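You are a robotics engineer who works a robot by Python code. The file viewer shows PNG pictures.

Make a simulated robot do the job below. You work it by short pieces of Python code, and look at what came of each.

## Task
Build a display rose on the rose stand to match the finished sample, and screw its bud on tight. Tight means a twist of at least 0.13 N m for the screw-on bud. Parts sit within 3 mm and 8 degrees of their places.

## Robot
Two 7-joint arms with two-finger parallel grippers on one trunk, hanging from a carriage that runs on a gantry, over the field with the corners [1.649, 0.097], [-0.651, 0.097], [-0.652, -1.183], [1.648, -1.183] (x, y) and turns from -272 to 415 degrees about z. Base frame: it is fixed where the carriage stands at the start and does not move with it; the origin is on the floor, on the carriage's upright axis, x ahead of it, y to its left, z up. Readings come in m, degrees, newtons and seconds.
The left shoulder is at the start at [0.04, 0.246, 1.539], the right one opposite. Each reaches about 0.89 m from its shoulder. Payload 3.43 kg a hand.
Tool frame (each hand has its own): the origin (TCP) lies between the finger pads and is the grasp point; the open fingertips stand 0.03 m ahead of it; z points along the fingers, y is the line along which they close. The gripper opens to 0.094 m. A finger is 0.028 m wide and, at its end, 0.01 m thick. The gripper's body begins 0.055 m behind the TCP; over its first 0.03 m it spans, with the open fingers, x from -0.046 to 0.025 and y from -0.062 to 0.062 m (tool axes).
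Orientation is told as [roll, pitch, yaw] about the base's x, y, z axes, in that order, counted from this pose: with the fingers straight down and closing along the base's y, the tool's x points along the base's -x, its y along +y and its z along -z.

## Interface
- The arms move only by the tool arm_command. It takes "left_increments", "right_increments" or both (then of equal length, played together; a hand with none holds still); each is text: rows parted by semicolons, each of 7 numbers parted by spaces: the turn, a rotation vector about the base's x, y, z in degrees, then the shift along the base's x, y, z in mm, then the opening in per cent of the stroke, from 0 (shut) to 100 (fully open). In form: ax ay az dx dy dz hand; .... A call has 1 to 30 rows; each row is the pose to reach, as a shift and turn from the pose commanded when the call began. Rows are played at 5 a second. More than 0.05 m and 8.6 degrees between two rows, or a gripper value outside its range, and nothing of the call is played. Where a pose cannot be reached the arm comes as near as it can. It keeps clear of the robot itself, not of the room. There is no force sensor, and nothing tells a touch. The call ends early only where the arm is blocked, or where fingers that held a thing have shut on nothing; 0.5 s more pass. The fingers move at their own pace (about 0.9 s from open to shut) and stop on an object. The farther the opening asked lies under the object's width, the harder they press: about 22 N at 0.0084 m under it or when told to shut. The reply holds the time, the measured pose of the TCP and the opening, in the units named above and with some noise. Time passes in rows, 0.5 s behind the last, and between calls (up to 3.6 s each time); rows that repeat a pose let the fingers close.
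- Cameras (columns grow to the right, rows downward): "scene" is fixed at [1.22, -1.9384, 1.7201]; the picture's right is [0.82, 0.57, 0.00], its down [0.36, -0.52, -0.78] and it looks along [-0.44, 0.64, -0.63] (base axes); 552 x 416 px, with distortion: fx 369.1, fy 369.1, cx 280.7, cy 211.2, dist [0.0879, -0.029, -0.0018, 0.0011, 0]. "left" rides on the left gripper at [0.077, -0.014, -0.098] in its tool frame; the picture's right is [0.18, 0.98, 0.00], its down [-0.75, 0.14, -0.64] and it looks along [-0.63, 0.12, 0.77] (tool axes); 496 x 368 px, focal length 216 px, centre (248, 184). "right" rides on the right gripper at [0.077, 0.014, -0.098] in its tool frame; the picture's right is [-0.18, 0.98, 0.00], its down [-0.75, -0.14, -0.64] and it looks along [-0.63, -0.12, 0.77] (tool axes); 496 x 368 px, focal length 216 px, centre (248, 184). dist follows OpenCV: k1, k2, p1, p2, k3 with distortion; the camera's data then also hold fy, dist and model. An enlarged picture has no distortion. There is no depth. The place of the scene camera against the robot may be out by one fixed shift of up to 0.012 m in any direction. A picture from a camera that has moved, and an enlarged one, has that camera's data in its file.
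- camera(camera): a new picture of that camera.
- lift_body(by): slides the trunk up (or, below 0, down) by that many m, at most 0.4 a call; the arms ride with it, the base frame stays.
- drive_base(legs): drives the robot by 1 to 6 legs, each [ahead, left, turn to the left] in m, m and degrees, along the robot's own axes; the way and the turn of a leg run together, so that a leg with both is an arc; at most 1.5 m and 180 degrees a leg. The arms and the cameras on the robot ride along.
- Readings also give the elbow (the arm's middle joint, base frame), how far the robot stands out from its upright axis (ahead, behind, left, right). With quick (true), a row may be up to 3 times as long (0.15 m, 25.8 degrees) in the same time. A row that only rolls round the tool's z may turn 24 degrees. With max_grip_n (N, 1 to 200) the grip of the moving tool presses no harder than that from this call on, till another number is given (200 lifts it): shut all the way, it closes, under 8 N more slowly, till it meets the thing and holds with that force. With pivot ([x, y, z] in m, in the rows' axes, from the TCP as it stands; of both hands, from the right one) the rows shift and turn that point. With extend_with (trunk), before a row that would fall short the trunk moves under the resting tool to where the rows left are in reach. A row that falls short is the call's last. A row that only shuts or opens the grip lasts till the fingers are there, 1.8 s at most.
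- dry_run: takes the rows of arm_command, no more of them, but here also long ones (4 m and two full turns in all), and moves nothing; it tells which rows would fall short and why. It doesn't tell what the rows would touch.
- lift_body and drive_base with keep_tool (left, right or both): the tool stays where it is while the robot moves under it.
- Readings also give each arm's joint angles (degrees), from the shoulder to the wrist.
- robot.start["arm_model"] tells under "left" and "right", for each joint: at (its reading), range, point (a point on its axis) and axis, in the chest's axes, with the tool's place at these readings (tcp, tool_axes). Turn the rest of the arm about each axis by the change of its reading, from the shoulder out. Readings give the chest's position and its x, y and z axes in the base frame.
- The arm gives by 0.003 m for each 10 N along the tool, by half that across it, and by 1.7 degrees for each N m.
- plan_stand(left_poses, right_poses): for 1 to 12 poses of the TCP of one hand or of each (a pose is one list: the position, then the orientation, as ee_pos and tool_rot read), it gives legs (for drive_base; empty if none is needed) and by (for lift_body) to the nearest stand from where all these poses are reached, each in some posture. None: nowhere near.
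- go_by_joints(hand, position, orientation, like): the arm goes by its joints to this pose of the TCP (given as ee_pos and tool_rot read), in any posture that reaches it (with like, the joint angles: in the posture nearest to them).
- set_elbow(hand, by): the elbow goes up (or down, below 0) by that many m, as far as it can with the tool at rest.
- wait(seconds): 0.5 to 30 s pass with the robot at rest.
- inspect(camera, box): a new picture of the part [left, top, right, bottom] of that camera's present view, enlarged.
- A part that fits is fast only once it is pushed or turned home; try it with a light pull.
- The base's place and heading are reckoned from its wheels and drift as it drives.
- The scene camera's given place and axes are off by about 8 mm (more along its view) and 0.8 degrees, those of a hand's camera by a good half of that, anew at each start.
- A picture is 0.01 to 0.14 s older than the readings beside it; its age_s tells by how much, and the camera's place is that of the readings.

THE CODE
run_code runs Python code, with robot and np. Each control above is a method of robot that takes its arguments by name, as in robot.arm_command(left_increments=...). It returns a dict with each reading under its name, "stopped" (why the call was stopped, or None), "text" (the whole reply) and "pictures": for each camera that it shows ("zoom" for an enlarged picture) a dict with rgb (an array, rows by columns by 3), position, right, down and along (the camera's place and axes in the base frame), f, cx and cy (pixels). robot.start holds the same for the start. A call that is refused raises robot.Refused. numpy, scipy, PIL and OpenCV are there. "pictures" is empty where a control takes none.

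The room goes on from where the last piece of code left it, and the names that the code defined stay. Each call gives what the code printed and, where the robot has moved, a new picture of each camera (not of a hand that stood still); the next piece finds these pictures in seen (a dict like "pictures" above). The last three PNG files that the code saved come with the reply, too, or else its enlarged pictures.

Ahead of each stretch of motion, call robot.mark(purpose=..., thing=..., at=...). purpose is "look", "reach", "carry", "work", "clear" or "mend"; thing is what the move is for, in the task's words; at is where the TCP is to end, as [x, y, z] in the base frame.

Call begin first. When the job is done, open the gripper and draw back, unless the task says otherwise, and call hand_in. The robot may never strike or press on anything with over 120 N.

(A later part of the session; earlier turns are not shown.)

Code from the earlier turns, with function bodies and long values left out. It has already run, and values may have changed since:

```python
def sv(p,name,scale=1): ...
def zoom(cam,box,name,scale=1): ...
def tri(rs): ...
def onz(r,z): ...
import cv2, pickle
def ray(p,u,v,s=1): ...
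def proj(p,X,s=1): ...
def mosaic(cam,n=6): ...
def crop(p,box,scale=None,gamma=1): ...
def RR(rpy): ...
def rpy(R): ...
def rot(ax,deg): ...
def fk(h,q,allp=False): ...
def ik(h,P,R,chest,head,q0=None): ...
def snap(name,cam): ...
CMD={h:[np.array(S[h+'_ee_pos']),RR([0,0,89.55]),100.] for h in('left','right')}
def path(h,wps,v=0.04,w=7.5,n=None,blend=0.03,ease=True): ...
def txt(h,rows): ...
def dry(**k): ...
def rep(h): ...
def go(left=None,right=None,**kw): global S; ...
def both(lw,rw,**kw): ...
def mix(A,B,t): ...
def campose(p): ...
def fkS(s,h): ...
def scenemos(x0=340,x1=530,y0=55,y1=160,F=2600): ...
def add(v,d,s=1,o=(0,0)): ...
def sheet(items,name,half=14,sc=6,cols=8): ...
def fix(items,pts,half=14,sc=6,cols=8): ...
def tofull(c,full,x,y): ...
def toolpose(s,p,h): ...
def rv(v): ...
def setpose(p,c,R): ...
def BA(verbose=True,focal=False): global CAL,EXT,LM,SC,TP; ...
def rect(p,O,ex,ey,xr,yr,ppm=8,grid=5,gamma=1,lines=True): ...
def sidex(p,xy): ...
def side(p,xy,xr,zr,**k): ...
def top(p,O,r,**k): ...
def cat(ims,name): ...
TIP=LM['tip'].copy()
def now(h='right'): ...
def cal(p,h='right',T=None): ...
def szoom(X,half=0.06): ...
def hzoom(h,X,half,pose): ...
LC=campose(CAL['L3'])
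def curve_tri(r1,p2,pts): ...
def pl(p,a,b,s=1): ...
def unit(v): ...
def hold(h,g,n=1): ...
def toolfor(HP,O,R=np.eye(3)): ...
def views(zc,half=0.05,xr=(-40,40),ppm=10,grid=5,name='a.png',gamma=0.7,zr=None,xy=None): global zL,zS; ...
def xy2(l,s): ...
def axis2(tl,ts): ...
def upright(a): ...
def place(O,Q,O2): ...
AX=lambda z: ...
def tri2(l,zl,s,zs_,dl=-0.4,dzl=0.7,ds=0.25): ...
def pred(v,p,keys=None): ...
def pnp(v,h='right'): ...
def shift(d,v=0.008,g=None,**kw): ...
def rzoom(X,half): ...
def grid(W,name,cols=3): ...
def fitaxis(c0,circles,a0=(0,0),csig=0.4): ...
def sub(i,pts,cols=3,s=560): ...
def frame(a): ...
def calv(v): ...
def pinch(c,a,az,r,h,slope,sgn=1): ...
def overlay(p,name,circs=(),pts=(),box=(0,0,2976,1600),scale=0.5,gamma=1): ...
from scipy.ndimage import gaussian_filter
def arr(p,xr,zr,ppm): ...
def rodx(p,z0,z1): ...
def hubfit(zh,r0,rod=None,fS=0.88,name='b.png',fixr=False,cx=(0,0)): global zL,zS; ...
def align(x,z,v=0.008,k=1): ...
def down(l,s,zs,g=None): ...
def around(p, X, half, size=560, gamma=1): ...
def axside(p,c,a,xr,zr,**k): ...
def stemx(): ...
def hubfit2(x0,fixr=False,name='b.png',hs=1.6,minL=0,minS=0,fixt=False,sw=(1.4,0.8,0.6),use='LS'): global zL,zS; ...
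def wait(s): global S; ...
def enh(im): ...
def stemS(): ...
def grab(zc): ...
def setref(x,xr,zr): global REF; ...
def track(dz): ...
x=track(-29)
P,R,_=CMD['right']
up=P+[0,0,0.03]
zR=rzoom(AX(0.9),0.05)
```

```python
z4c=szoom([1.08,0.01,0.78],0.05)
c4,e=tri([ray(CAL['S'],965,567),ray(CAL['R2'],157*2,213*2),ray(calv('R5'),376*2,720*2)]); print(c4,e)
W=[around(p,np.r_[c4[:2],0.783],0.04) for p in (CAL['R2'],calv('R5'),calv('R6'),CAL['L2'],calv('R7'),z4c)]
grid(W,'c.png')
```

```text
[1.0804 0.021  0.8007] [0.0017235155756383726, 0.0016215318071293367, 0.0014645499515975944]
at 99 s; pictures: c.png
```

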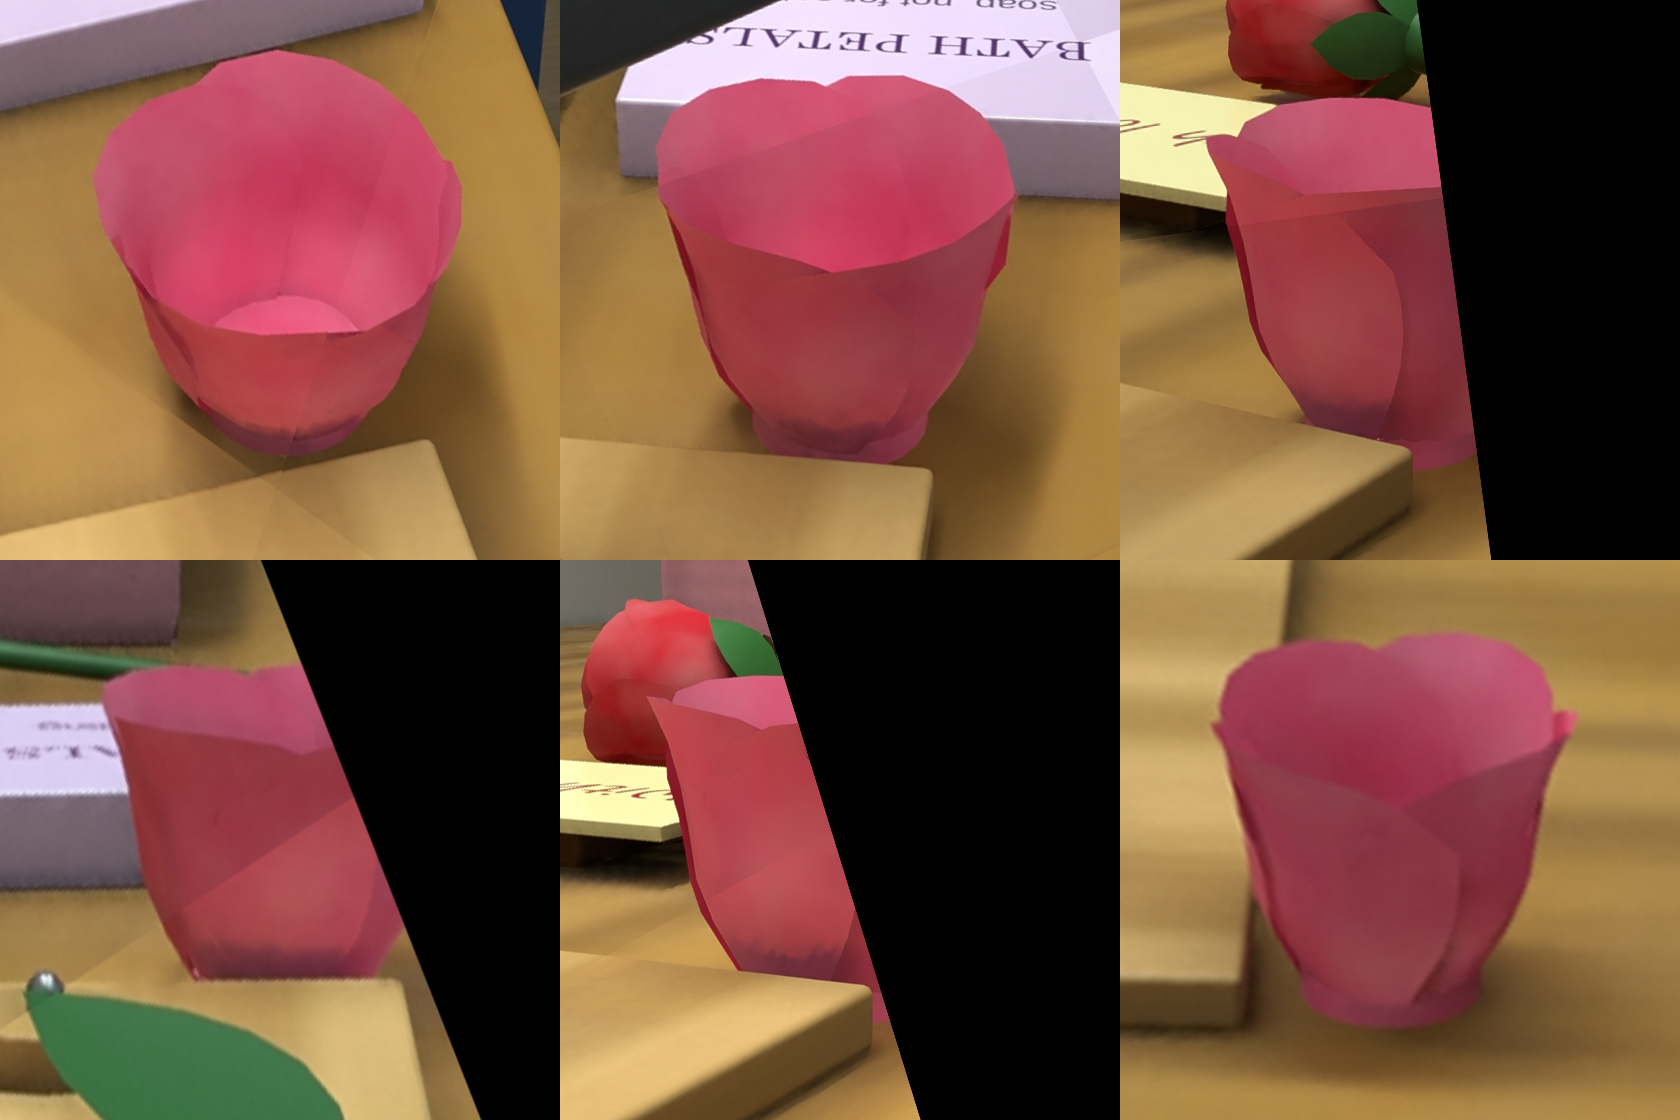

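```python
base=(0,13,0.3,[sub(0,[(215,425),(245,448),(282,456),(325,448),(355,425)]),sub(1,[(754,428),(775,452),(900,460),(925,432)]),sub(2,[(1420,470),(1460,465)]),sub(5,[(1303,1000),(1335,1020),(1390,1029),(1450,1019),(1480,1000)])])
rim=(44,25.5,0.9,[sub(0,[(278,50),(350,70),(405,108),(462,190),(420,296),(270,335),(170,305),(93,180),(140,106)]),sub(1,[(760,78),(900,75),(985,118),(1015,190),(930,255),(730,243),(657,160)]),sub(2,[(1360,97),(1207,140),(1400,189)]),sub(5,[(1300,641),(1450,633),(1530,660),(1577,713),(1500,770),(1300,775),(1212,723)])])
b4,a4=fitaxis(np.r_[c4[:2],0.760],[base,rim],csig=np.array([5,5,0.3]))
Pg=np.r_[b4[:2],0.760+0.044-0.0115+0.03]; Rg=RR([0,0,91]); OFF=np.array([-0.0004,-0.0012,0.0])
rows=path('right',[(Pg+[-0.06,0.01,0.10],Rg,74),(Pg+[0,0,0.027]-OFF,Rg,74)],v=0.04)
r=dry(right=rows)
if 'every row' in r['text']:
    robot.mark(purpose='reach',thing='smallest petal cup',at=Pg.tolist())
    go(right=rows); snap('R22','right'); p=calv('R22'); print((now()[0]-CMD['right'][0])*1000)
    Z=np.array([0,0,1.]); overlay(p,'a.png',[(b4+Z*0.0055,Z,13),(b4+Z*0.044,Z,25.5)],[b4+Z*0.0055]+[LM[k] for k in('pin','p4','B','y0','y1')]);
```

```text
c [1.0795 0.0205 0.7595] axis [-0.0086  0.0038  1.    ] tilt 0.5 h,r [-0.  13.1 44.2 25.4] rms 0.8
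every row is in reach
t 104.2 stopped None {"right joints allow a turn about the tool's z of": [350.0, -260.0]} chest [0.5452, -0.1898, 1.5385]
right pos [1.0788, 0.0193, 0.8494] rot [0.1, 0.0, 91.0] w 0.0711 | err mm [-1.1 -2.4 -0.1] deg [-0.   0.1  0. ] q [-18.6, 26.9, 21.6, 66.4, -48.0, -45.9, 22.5]
[-1.4329 -2.1032  0.0356]
at 104 s; pictures: scene, right, a.png
```

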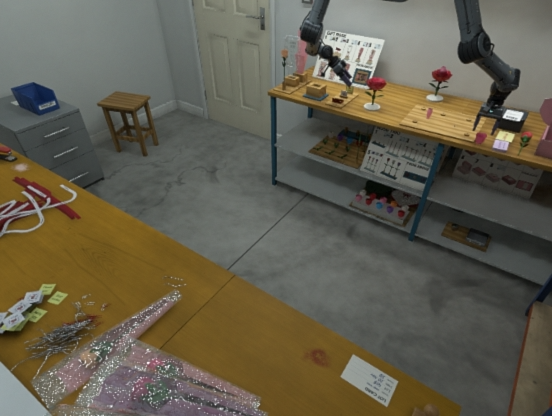

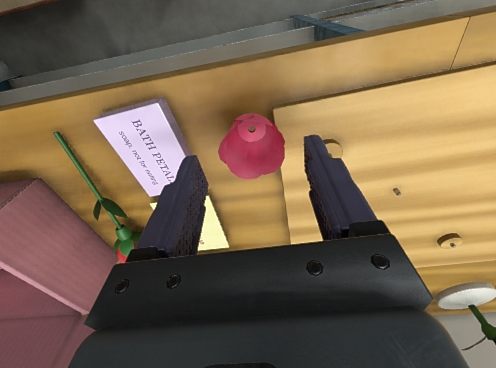

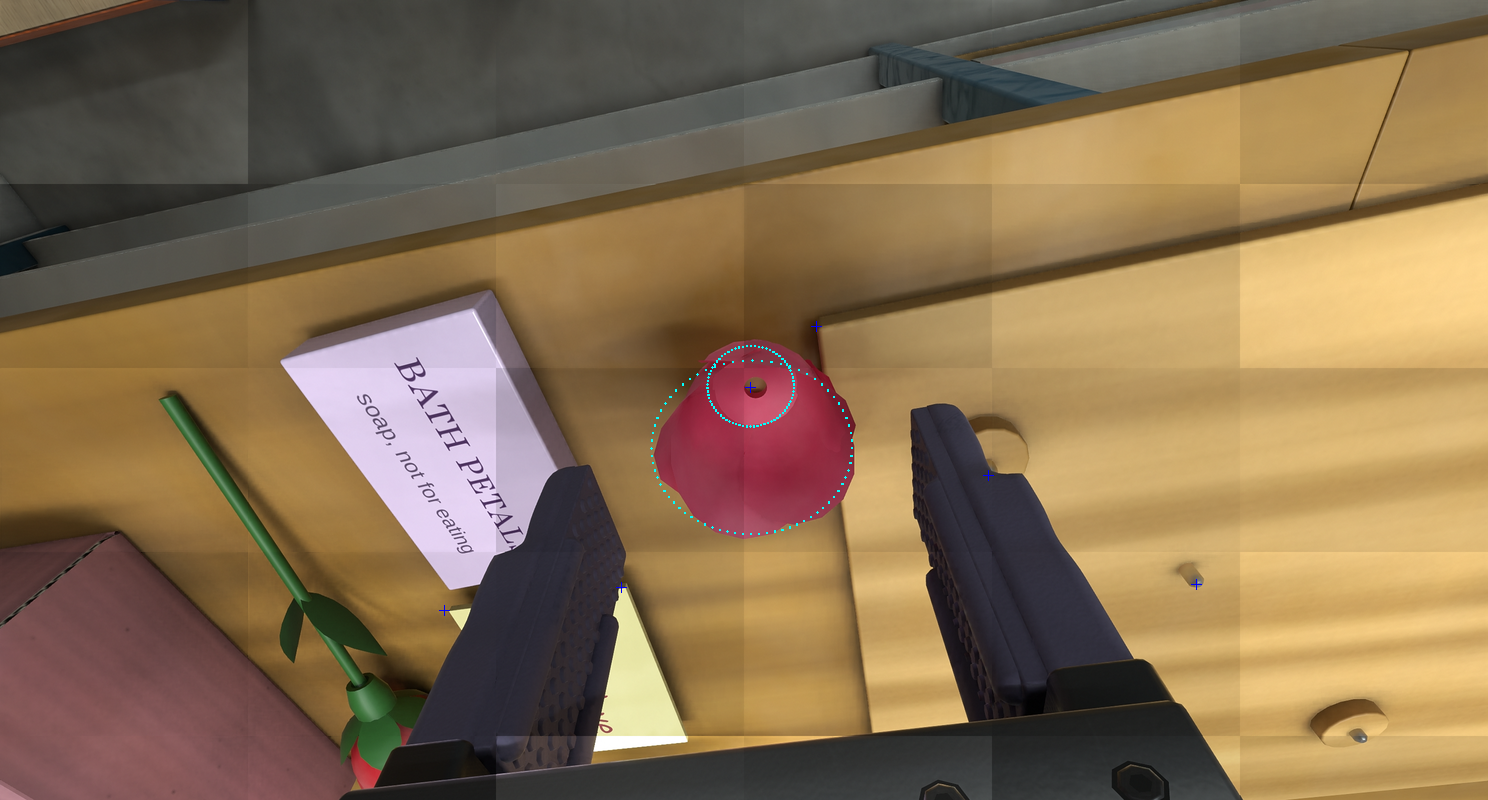

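```python
OFF=np.array([-0.0002,-0.0016,0.0])
rows=path('right',[(Pg-OFF,Rg,68)],v=0.014)
go(right=rows+[(rows[-1][0],rows[-1][1],0)],max_grip_n=13)
snap('R23','right'); p=calv('R23'); print((now()[0]-CMD['right'][0])*1000)
overlay(p,'a.png',[(b4+Z*0.0055,Z,13),(b4+Z*0.044,Z,25.5)],[b4+Z*0.0055]+[LM[k] for k in('pin','p4','B','y0','y1')],box=(900,500,2100,1400),scale=0.7);
z=szoom(b4+[0,0,0.025],0.05); overlay(z,'b.png',[(b4+Z*0.044,Z,25.5),(b4,Z,13)],box=(0,0,552,416),scale=1.5);
```

```text
t 106.7 stopped None {"right joints allow a turn about the tool's z of": [350.0, -290.0]} chest [0.5452, -0.1898, 1.5385]
right pos [1.0792, 0.0199, 0.8226] rot [0.2, 0.0, 91.0] w 0.0457 | err mm [-0.5 -2.2  0.1] deg [-0.   0.2  0. ] q [-15.2, 27.1, 18.0, 58.8, -42.8, -42.5, 18.2]
[-0.3644 -1.9212 -0.4866]
at 107 s; pictures: scene, right, a.png, b.png
```

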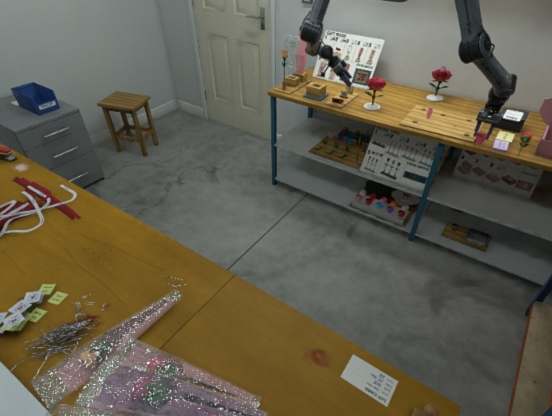

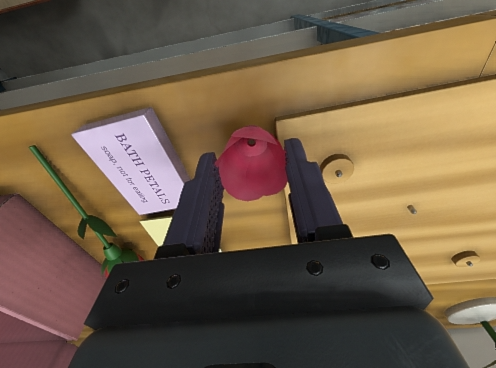

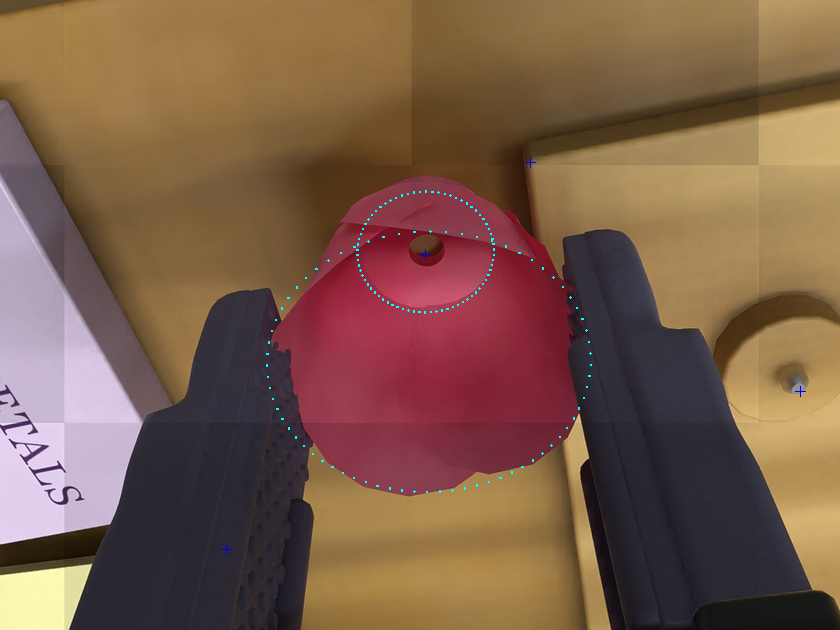

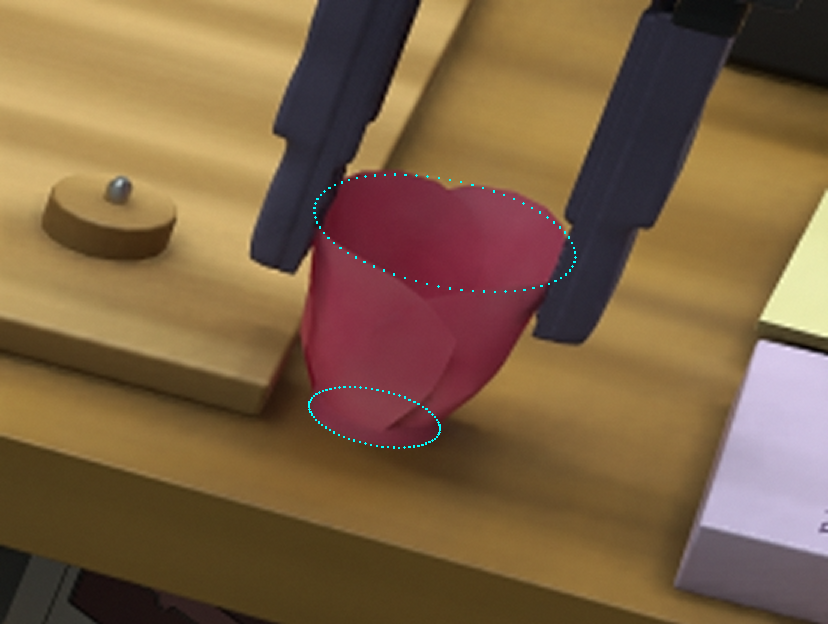

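```python
T=now(); HP=(T[1].T@(np.r_[b4[:2]+[0.0,-0.0004],0.760]-T[0]),T[1].T); Pf,Rf=toolfor(HP,AX(0.935),rot('z',-21))
OFF=np.array([0.0002,-0.0018,0.0]); P=CMD['right'][0]
rows=path('right',[(P+[0,0,0.075],None,None),(Pf+[0.13,-0.02,0.014],Rf,None),(Pf+[0.012,-0.002,0.012],Rf,None),(Pf-OFF,Rf,None)],v=0.038,w=7.5,blend=0.02)
for P_,R_,g in rows[::2]: print((P_+R_@HP[0]).round(3))
r=dry(right=rows)
if 'every row' in r['text']:
    robot.mark(purpose='carry',thing='smallest petal cup',at=(Pf-[0,0,0.04]).tolist())
    go(right=rows); wait(0.6)
    views(0.945,0.05,(-60,60),6,10,'a.png')
    snap('R24','right')
    x=hubfit2([0,0,934.6,0,0,13],sw=(2.5,1.4,0.8,0.6),minL=931)
```

```text
[1.08  0.022 0.775]
[1.072 0.023 0.835]
[1.003 0.033 0.853]
[0.932 0.044 0.87 ]
[0.861 0.054 0.887]
[0.789 0.065 0.903]
[0.718 0.075 0.92 ]
[0.647 0.086 0.937]
[0.576 0.097 0.949]
[0.503 0.108 0.947]
[0.464 0.116 0.935]
every row is in reach
t 111.4 stopped None {"right joints allow a turn about the tool's z of": [140.0, -80.0]} chest [0.5453, -0.1899, 1.5382]
right pos [0.4635, 0.1148, 0.9967] rot [0.0, 0.0, 70.1] w 0.0457 | err mm [-0.2 -1.  -0.3] deg [-0.04 -0.11  0.15] q [3.9, -5.3, -45.1, 85.3, -29.8, -92.1, 94.4]
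stem -0.49 | offL -1.67 offS -1.77 z 933.64 tiltL -0.0 tiltS 0.2 r 12.99 dzS 0.31 med res 0.026
at 112 s; pictures: scene, right, a.png, b.png
```

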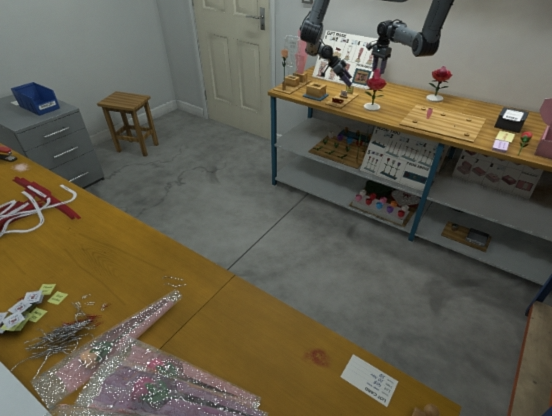

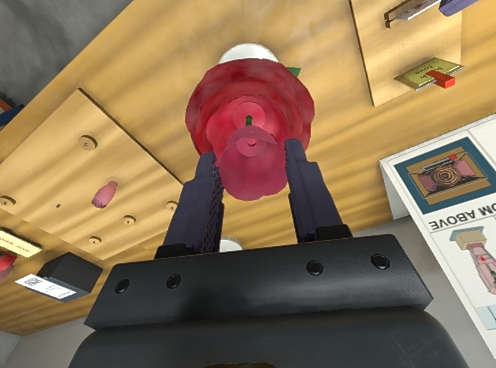

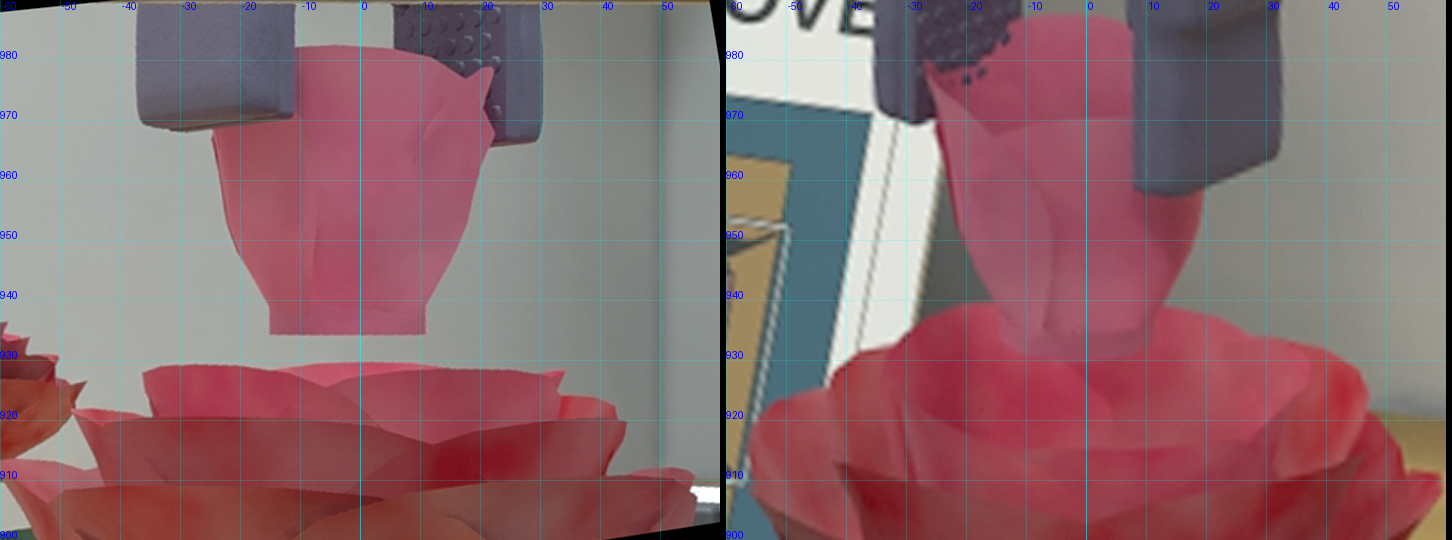

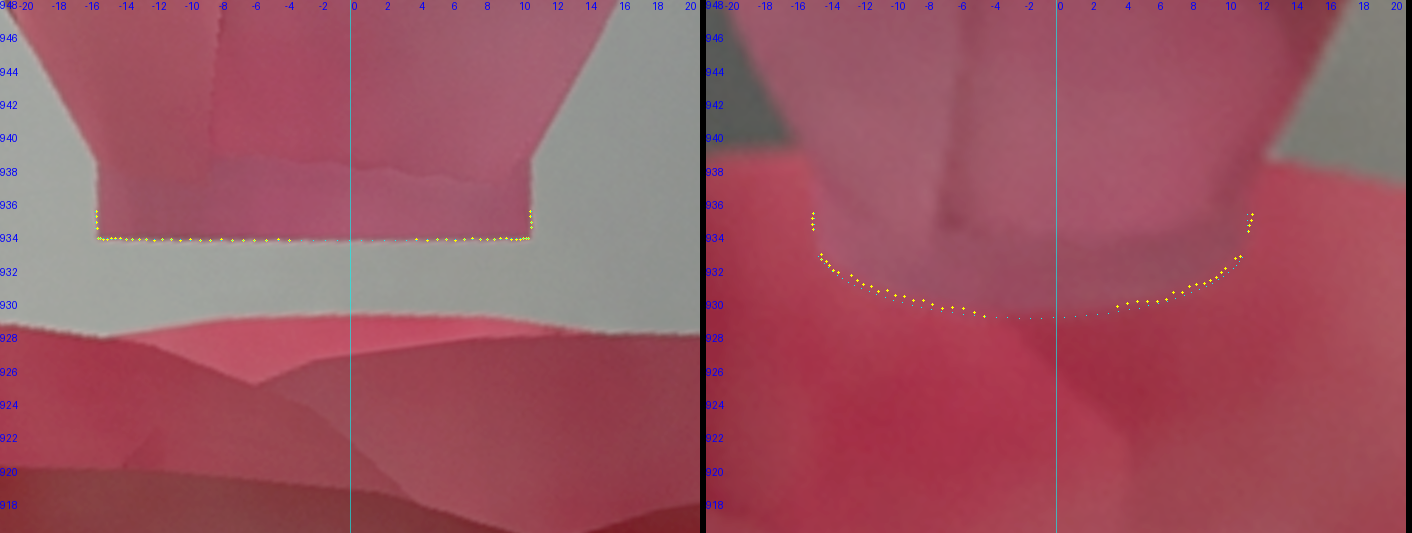

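```python
setref(x,(-40,40),(960,986))
down(1.67,1.77,(2,7,13,19,23.5,25.6)); wait(0.5)
x=track(-25.6)
```

```text
t 113.7 stopped None {"right joints allow a turn about the tool's z of": [140.0, -360.0]} chest [0.5453, -0.1899, 1.5382]
right pos [0.465, 0.113, 0.9715] rot [0.1, 0.1, 69.7] w 0.0457 | err mm [-0.9 -2.   0.1] deg [-0.1   0.02 -0.25] q [5.2, -4.0, -47.1, 81.6, -28.1, -87.6, 95.1]
track offL 0.46 offS 0.53 z 907.44 [[2.1, -26.2, 0.56], [2.3, -25.8, 0.61]]
at 114 s; pictures: scene, right, 1413_zoom.png, 1414_zoom.png, 1415_zoom.png
```

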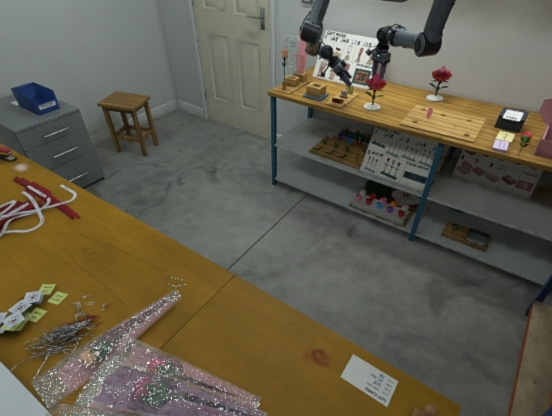

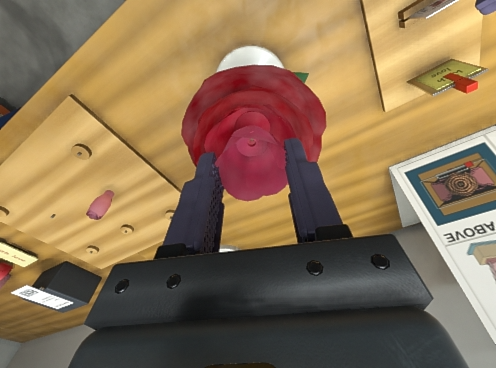

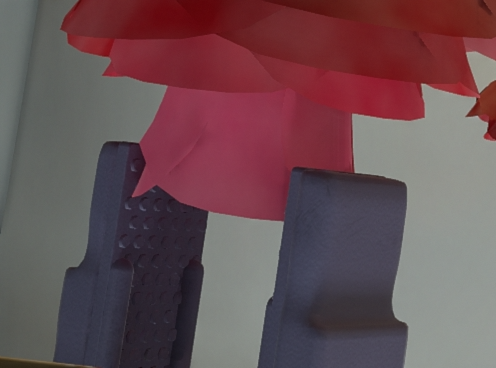

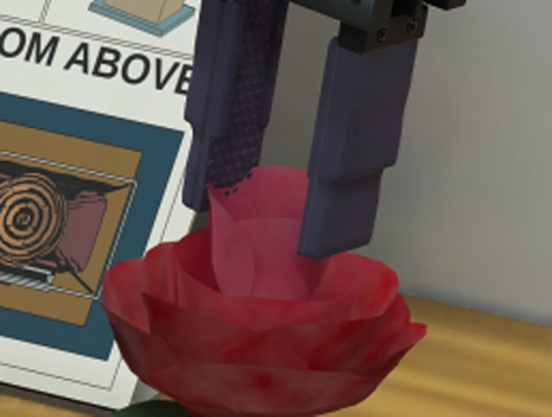

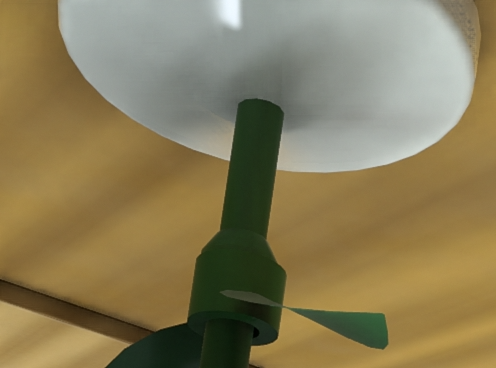

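```python
down(-0.35,-0.4,(0.6,2,4,6.5,8.5,9.5))
x=track(-35)
zR=rzoom(AX(0.904),0.025); sv(zR,'a.png',1.2); views(0.925,0.05,(-60,60),6,10,'b.png')
```

```text
t 115.7 stopped None {"right joints allow a turn about the tool's z of": [130.0, -360.0]} chest [0.5452, -0.1898, 1.5382]
right pos [0.464, 0.1147, 0.9626] rot [0.1, 0.1, 69.7] w 0.0457 | err mm [-1.4 -0.5  0.7] deg [-0.1   0.02 -0.25] q [5.9, -3.8, -48.0, 79.7, -27.4, -85.9, 95.2]
track offL -0.04 offS 0.13 z 895.74 [[1.6, -37.9, 0.42], [1.9, -34.8, 0.64]]
at 116 s; pictures: scene, right, a.png, b.png
```

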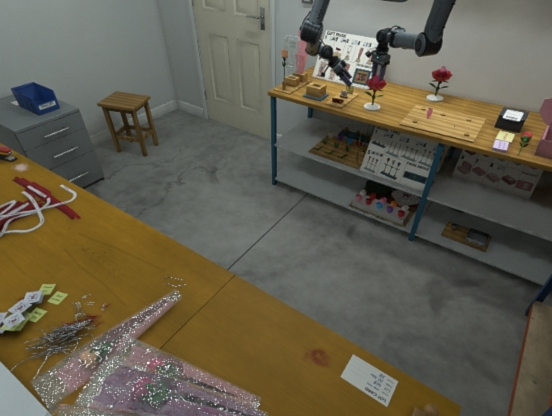

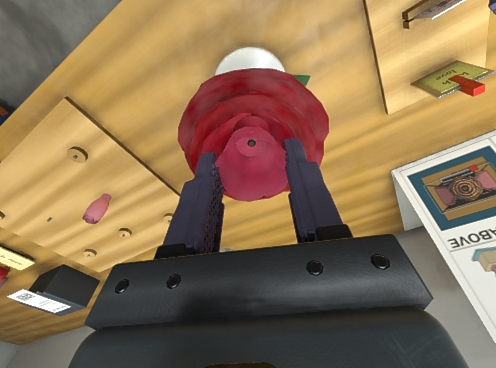

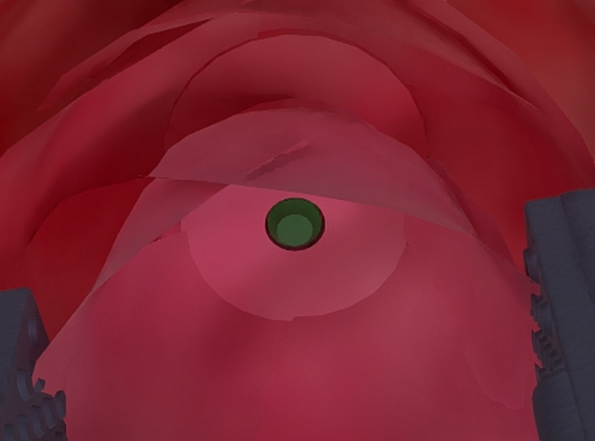

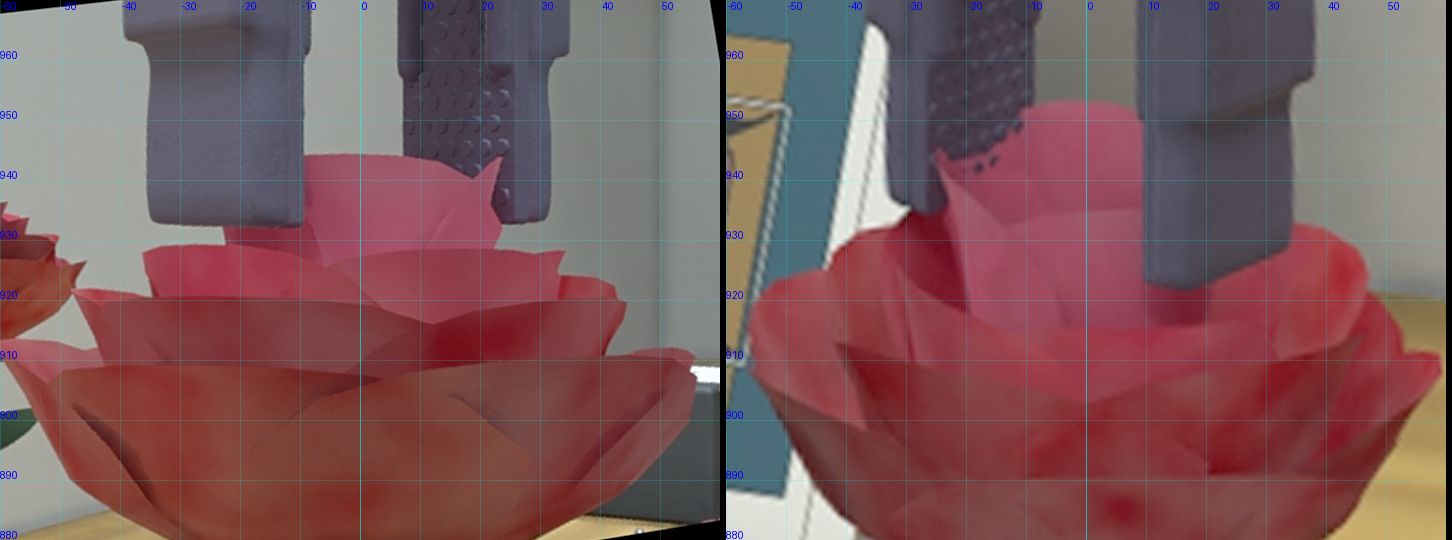

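```python
down(0,0,(1.4,2.5))
P,R,_=CMD['right']; up=P+[0,0,0.028]
robot.mark(purpose='clear',thing='smallest petal cup',at=up.tolist())
go(right=[(a,b,60) for a,b,c in hold('right',60)+path('right',[(up,None,None)],v=0.02)])
views(0.915,0.05,(-60,60),6,10,'b.png'); zR=rzoom(AX(0.905),0.04); sv(zR,'a.png',1.5)
snap('R25','right')
zbc=szoom([0.787,0.127,0.80],0.05)
cb_,e=tri([ray(CAL['R2'],829*2,113*2),ray(CAL['R3'],1290*2,275*2),ray(CAL['S'],622,376)]); print(cb_,e)
cat([side(p,cb_,(-18,18),(760,835),ppm=9,gamma=.7) for p in (CAL['L3'],CAL['L2'],zbc,calv('R16'),calv('R25'))],'c.png')
```

```text
t 116.3 stopped None {"right joints allow a turn about the tool's z of": [130.0, -360.0]} chest [0.5452, -0.1898, 1.5382]
right pos [0.4637, 0.1138, 0.9595] rot [0.0, 0.1, 69.7] w 0.0457 | err mm [-1.7 -1.4  0.1] deg [-0.14 -0.08 -0.25] q [6.1, -3.7, -48.3, 79.1, -27.2, -85.4, 95.3]
t 117.9 stopped None {"right joints allow a turn about the tool's z of": [140.0, -360.0]} chest [0.5452, -0.1898, 1.5382]
right pos [0.4636, 0.1146, 0.9875] rot [0.1, 0.1, 69.7] w 0.0563 | err mm [-1.8 -0.6  0.1] deg [-0.1   0.02 -0.25] q [4.1, -4.6, -46.0, 84.3, -28.2, -90.4, 94.1]
[0.7864 0.1354 0.8268] [0.0006856993287918278, 0.00040510435560324297, 0.00038049767527515387]
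at 118 s; pictures: scene, right, b.png, a.png, c.png
```

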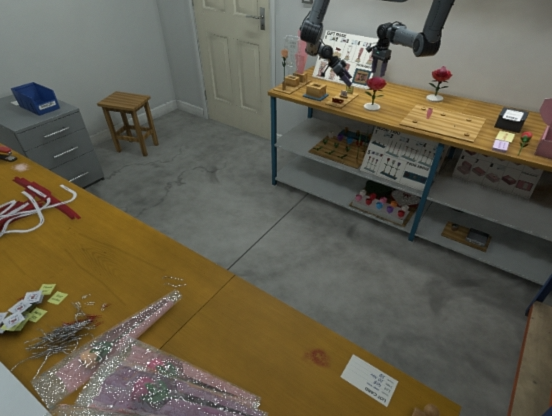

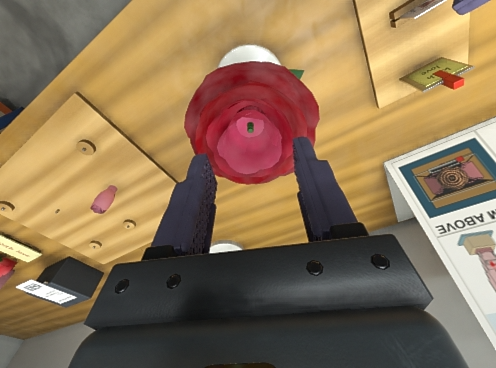

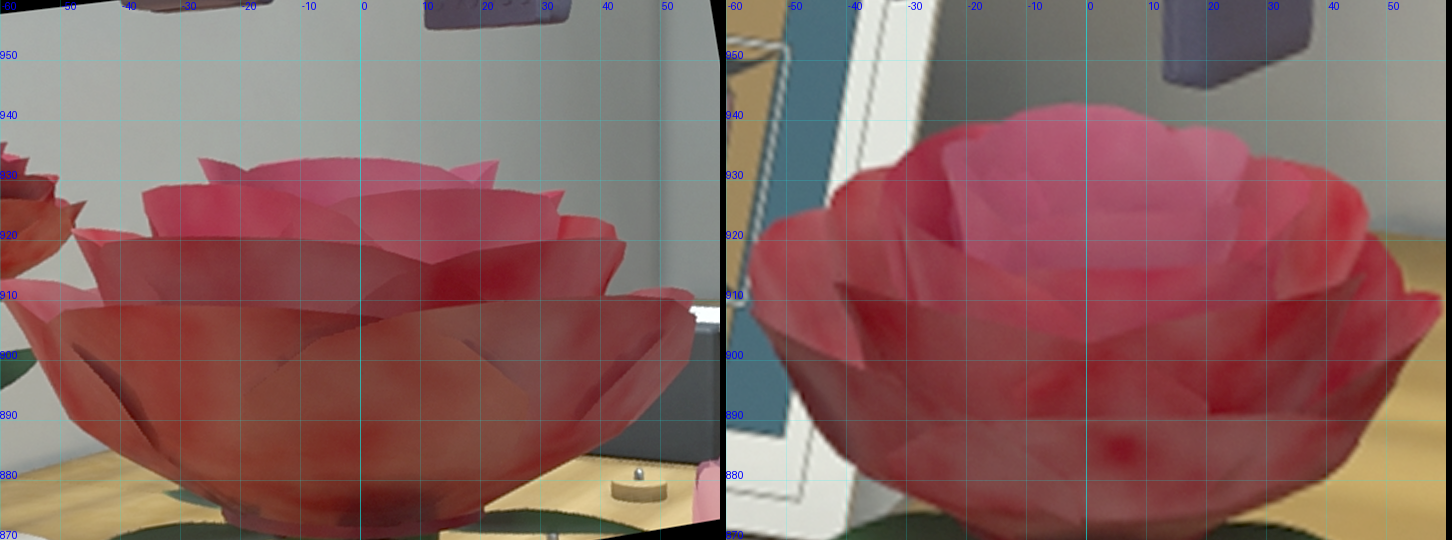

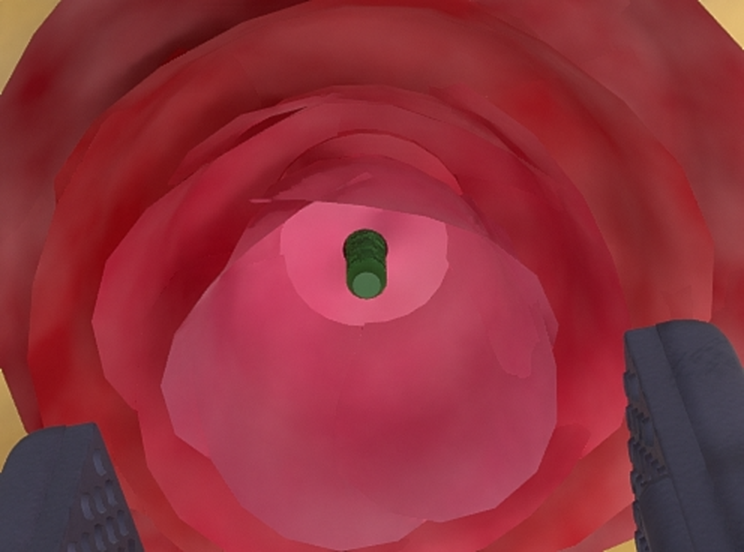

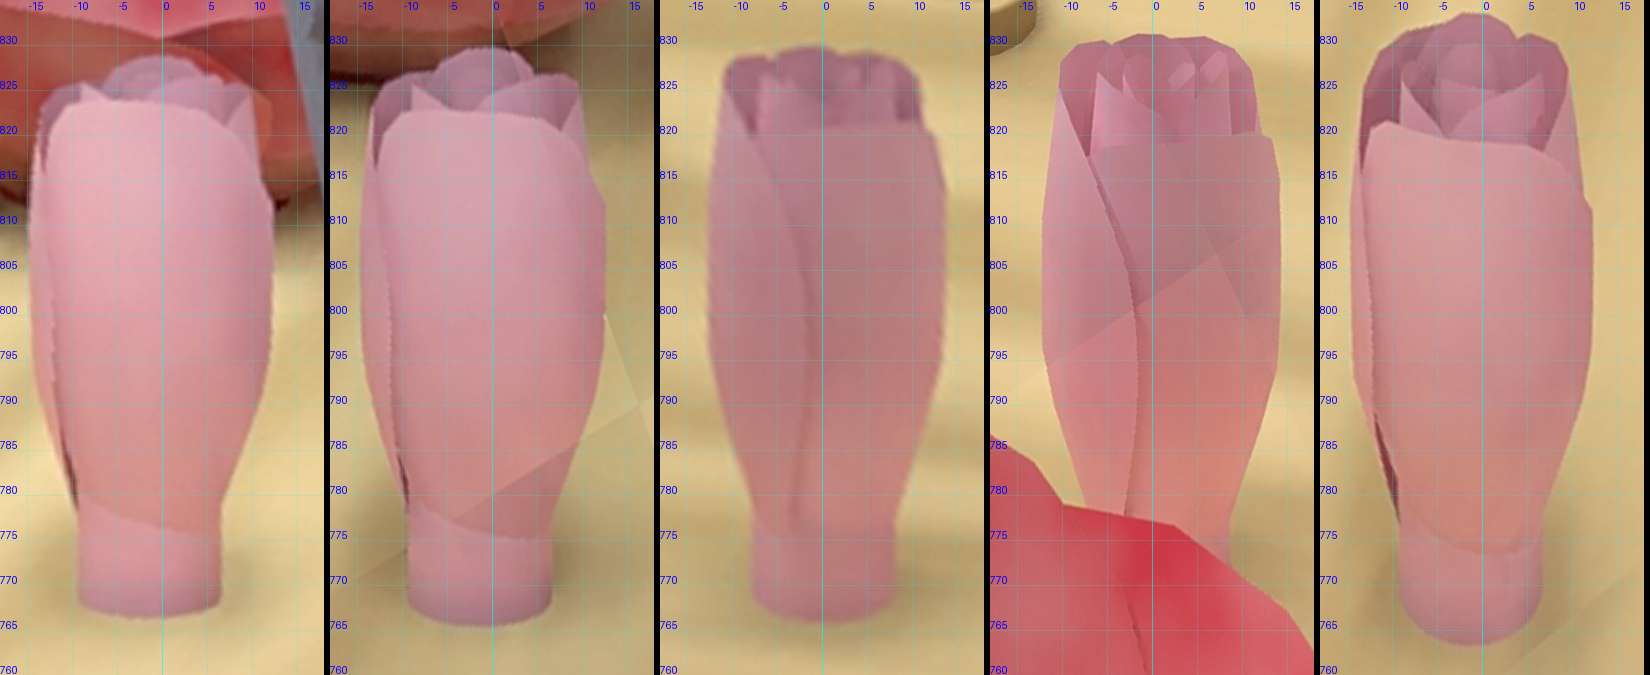

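```python
BUD=np.array([0.7864,0.1368,0.7685]); Pg=BUD+[0,0,0.042+0.03]; Rg=RR([0,0,187]); OFF=np.array([-0.0003,-0.0014,-0.0003])
Rm=RR([0,0,172])
rows=path('right',[(Pg+[-0.03,0,0.11],Rm,48),(Pg+[0,0,0.032]-OFF,Rg,46)],v=0.036,w=8)
dry(right=rows[::3]+[(Pg,Rg,46),(Pg+[0,0,0.1],Rg,0),(AX(1.01),RR([0,0,305]),0),(AX(0.975),RR([0,0,305]),0),(AX(0.973),RR([0,0,200]),0),(AX(0.971),RR([0,0,100]),0),(AX(0.969),RR([0,0,0]),0)])
r=dry(right=rows); print(len(rows))
```

```text
every row is in reach
every row is in reach
17
at 118 s; pictures: scene
```

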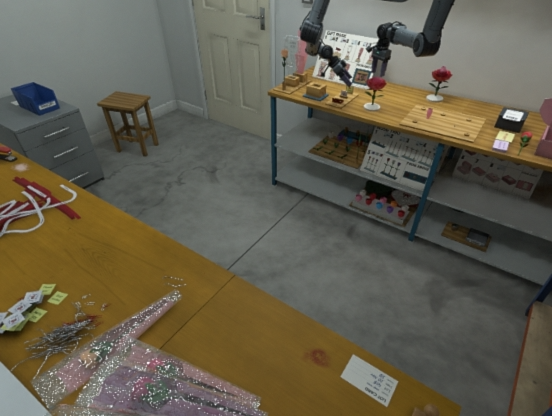

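```python
robot.mark(purpose='reach',thing='bud',at=Pg.tolist())
go(right=rows); wait(0.5); snap('R26','right'); p=calv('R26'); print((now()[0]-CMD['right'][0])*1000)
overlay(p,'a.png',[(BUD,Z,8),(BUD+Z*0.056,Z,11.8)],[LM[k] for k in('p1','p2','p3','A','D')]);
it=pred('R26',p,['p1','p2','p3','A','D','cb']); sheet(it,'b.png')
```

```text
t 121.6 stopped None {"right joints allow a turn about the tool's z of": [210.0, -220.0]} chest [0.5452, -0.1898, 1.5384]
right pos [0.786, 0.1379, 0.8723] rot [0.3, 0.0, -173.1] w 0.0436 | err mm [-0.7 -0.3 -0.5] deg [-0.3  -0.04 -0.1 ] q [2.4, 27.7, -31.2, 79.9, -50.1, -56.6, -19.1]
[-0.6882 -0.2954 -0.2169]
at 122 s; pictures: scene, right, a.png, b.png
```

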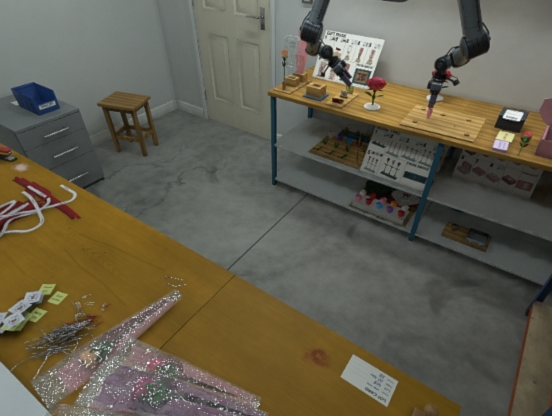

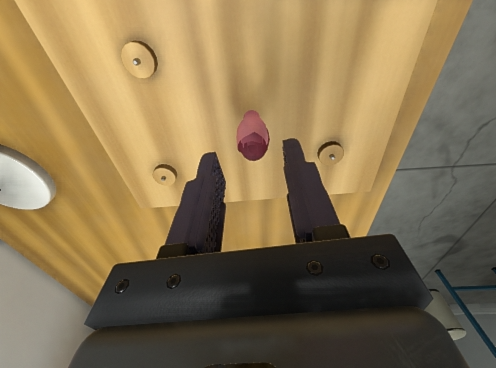

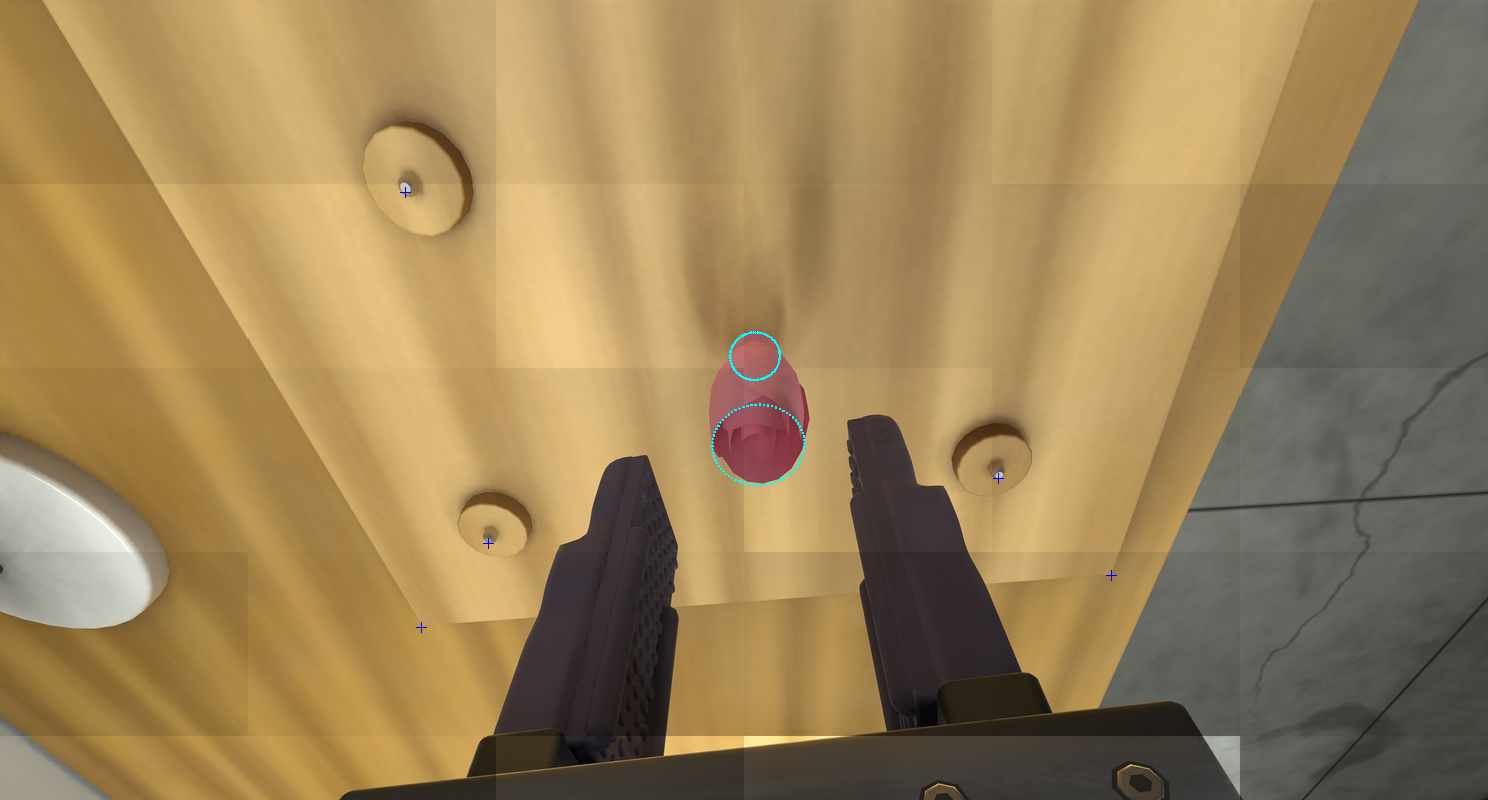

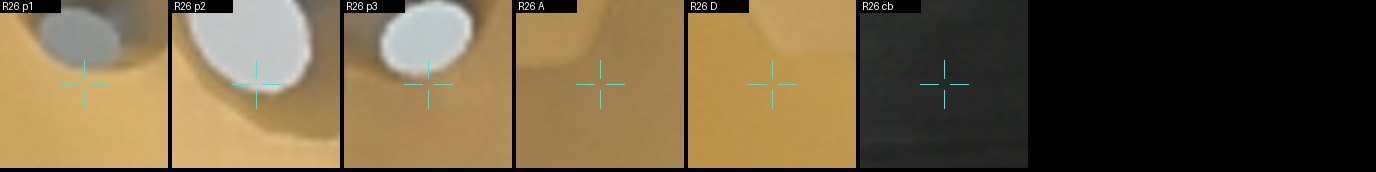

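```python
fix(it,[(80,38),(248,30),(427,38),(584,60),(780,56),None])
SC0,LC0,TIP0=SC,LC,TIP.copy(); EXT0=dict(EXT); CAL0=dict(CAL); LM0=dict(LM)
BA()
print('tip',LM['tip']-TIP0)
p=CAL['R26']; cat([top(p,np.r_[BUD[:2],LM['A'][2]],14,ppm=25,grid=2,gamma=.7),side(CAL['L3'],BUD,(-14,14),(760,788),ppm=25,grid=2)],'a.png')
cat([side(setpose(zbc,*SC),BUD,(-14,14),(760,788),ppm=25,grid=2),top(CAL['R3'],np.r_[BUD[:2],LM['A'][2]],14,ppm=25,grid=2,gamma=.7)],'b.png')
print(TP['R26'][0]-CMD['right'][0],rpy(TP['R26'][1]),LM['A'])
```

```text
cost 31.8 ext R [ 8.29 -0.29  1.87  0.14 -0.04  0.55] sd [0.35 0.17 0.54 0.05 0.07 0.06] 
ext L [0.47 4.17 5.84 0.13 0.1  0.08] 
scene [-1.82 -0.31 -4.05 -0.55 -0.5  -0.04] odo [-0.18  0.09  0.01] fing [ 0.34  0.28 -0.1 ] 2.5 f [-0.  0.  0.]
L0 [-0.24 -0.01  0.03 -0.04  0.03  0.04] rms 0.2
L2 [-0.23 -0.37 -0.21  0.    0.03  0.  ] rms 0.23
L3 [ 0.06  0.44  0.12  0.07 -0.01 -0.02] rms 0.15
R0 [ 0.24  0.01 -0.06 -0.02 -0.01 -0.06] rms 0.49
R2 [-0.03 -0.75 -0.41 -0.02  0.02  0.02] rms 0.22
R26 [-0.38 -0.08  0.72  0.01  0.03 -0.  ] rms 0.55
R3 [ 0.34  0.31  0.1  -0.03  0.   -0.01] rms 0.18
R8 [ 0.26  0.45 -0.27  0.03  0.02  0.02] rms 0.14
tip [ 0.      0.     -0.0001]
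[-0.0011 -0.0004  0.0005] [   0.2551   -0.0285 -173.1682] [ 0.6795 -0.006   0.7678]
at 122 s; pictures: a.png, b.png
```

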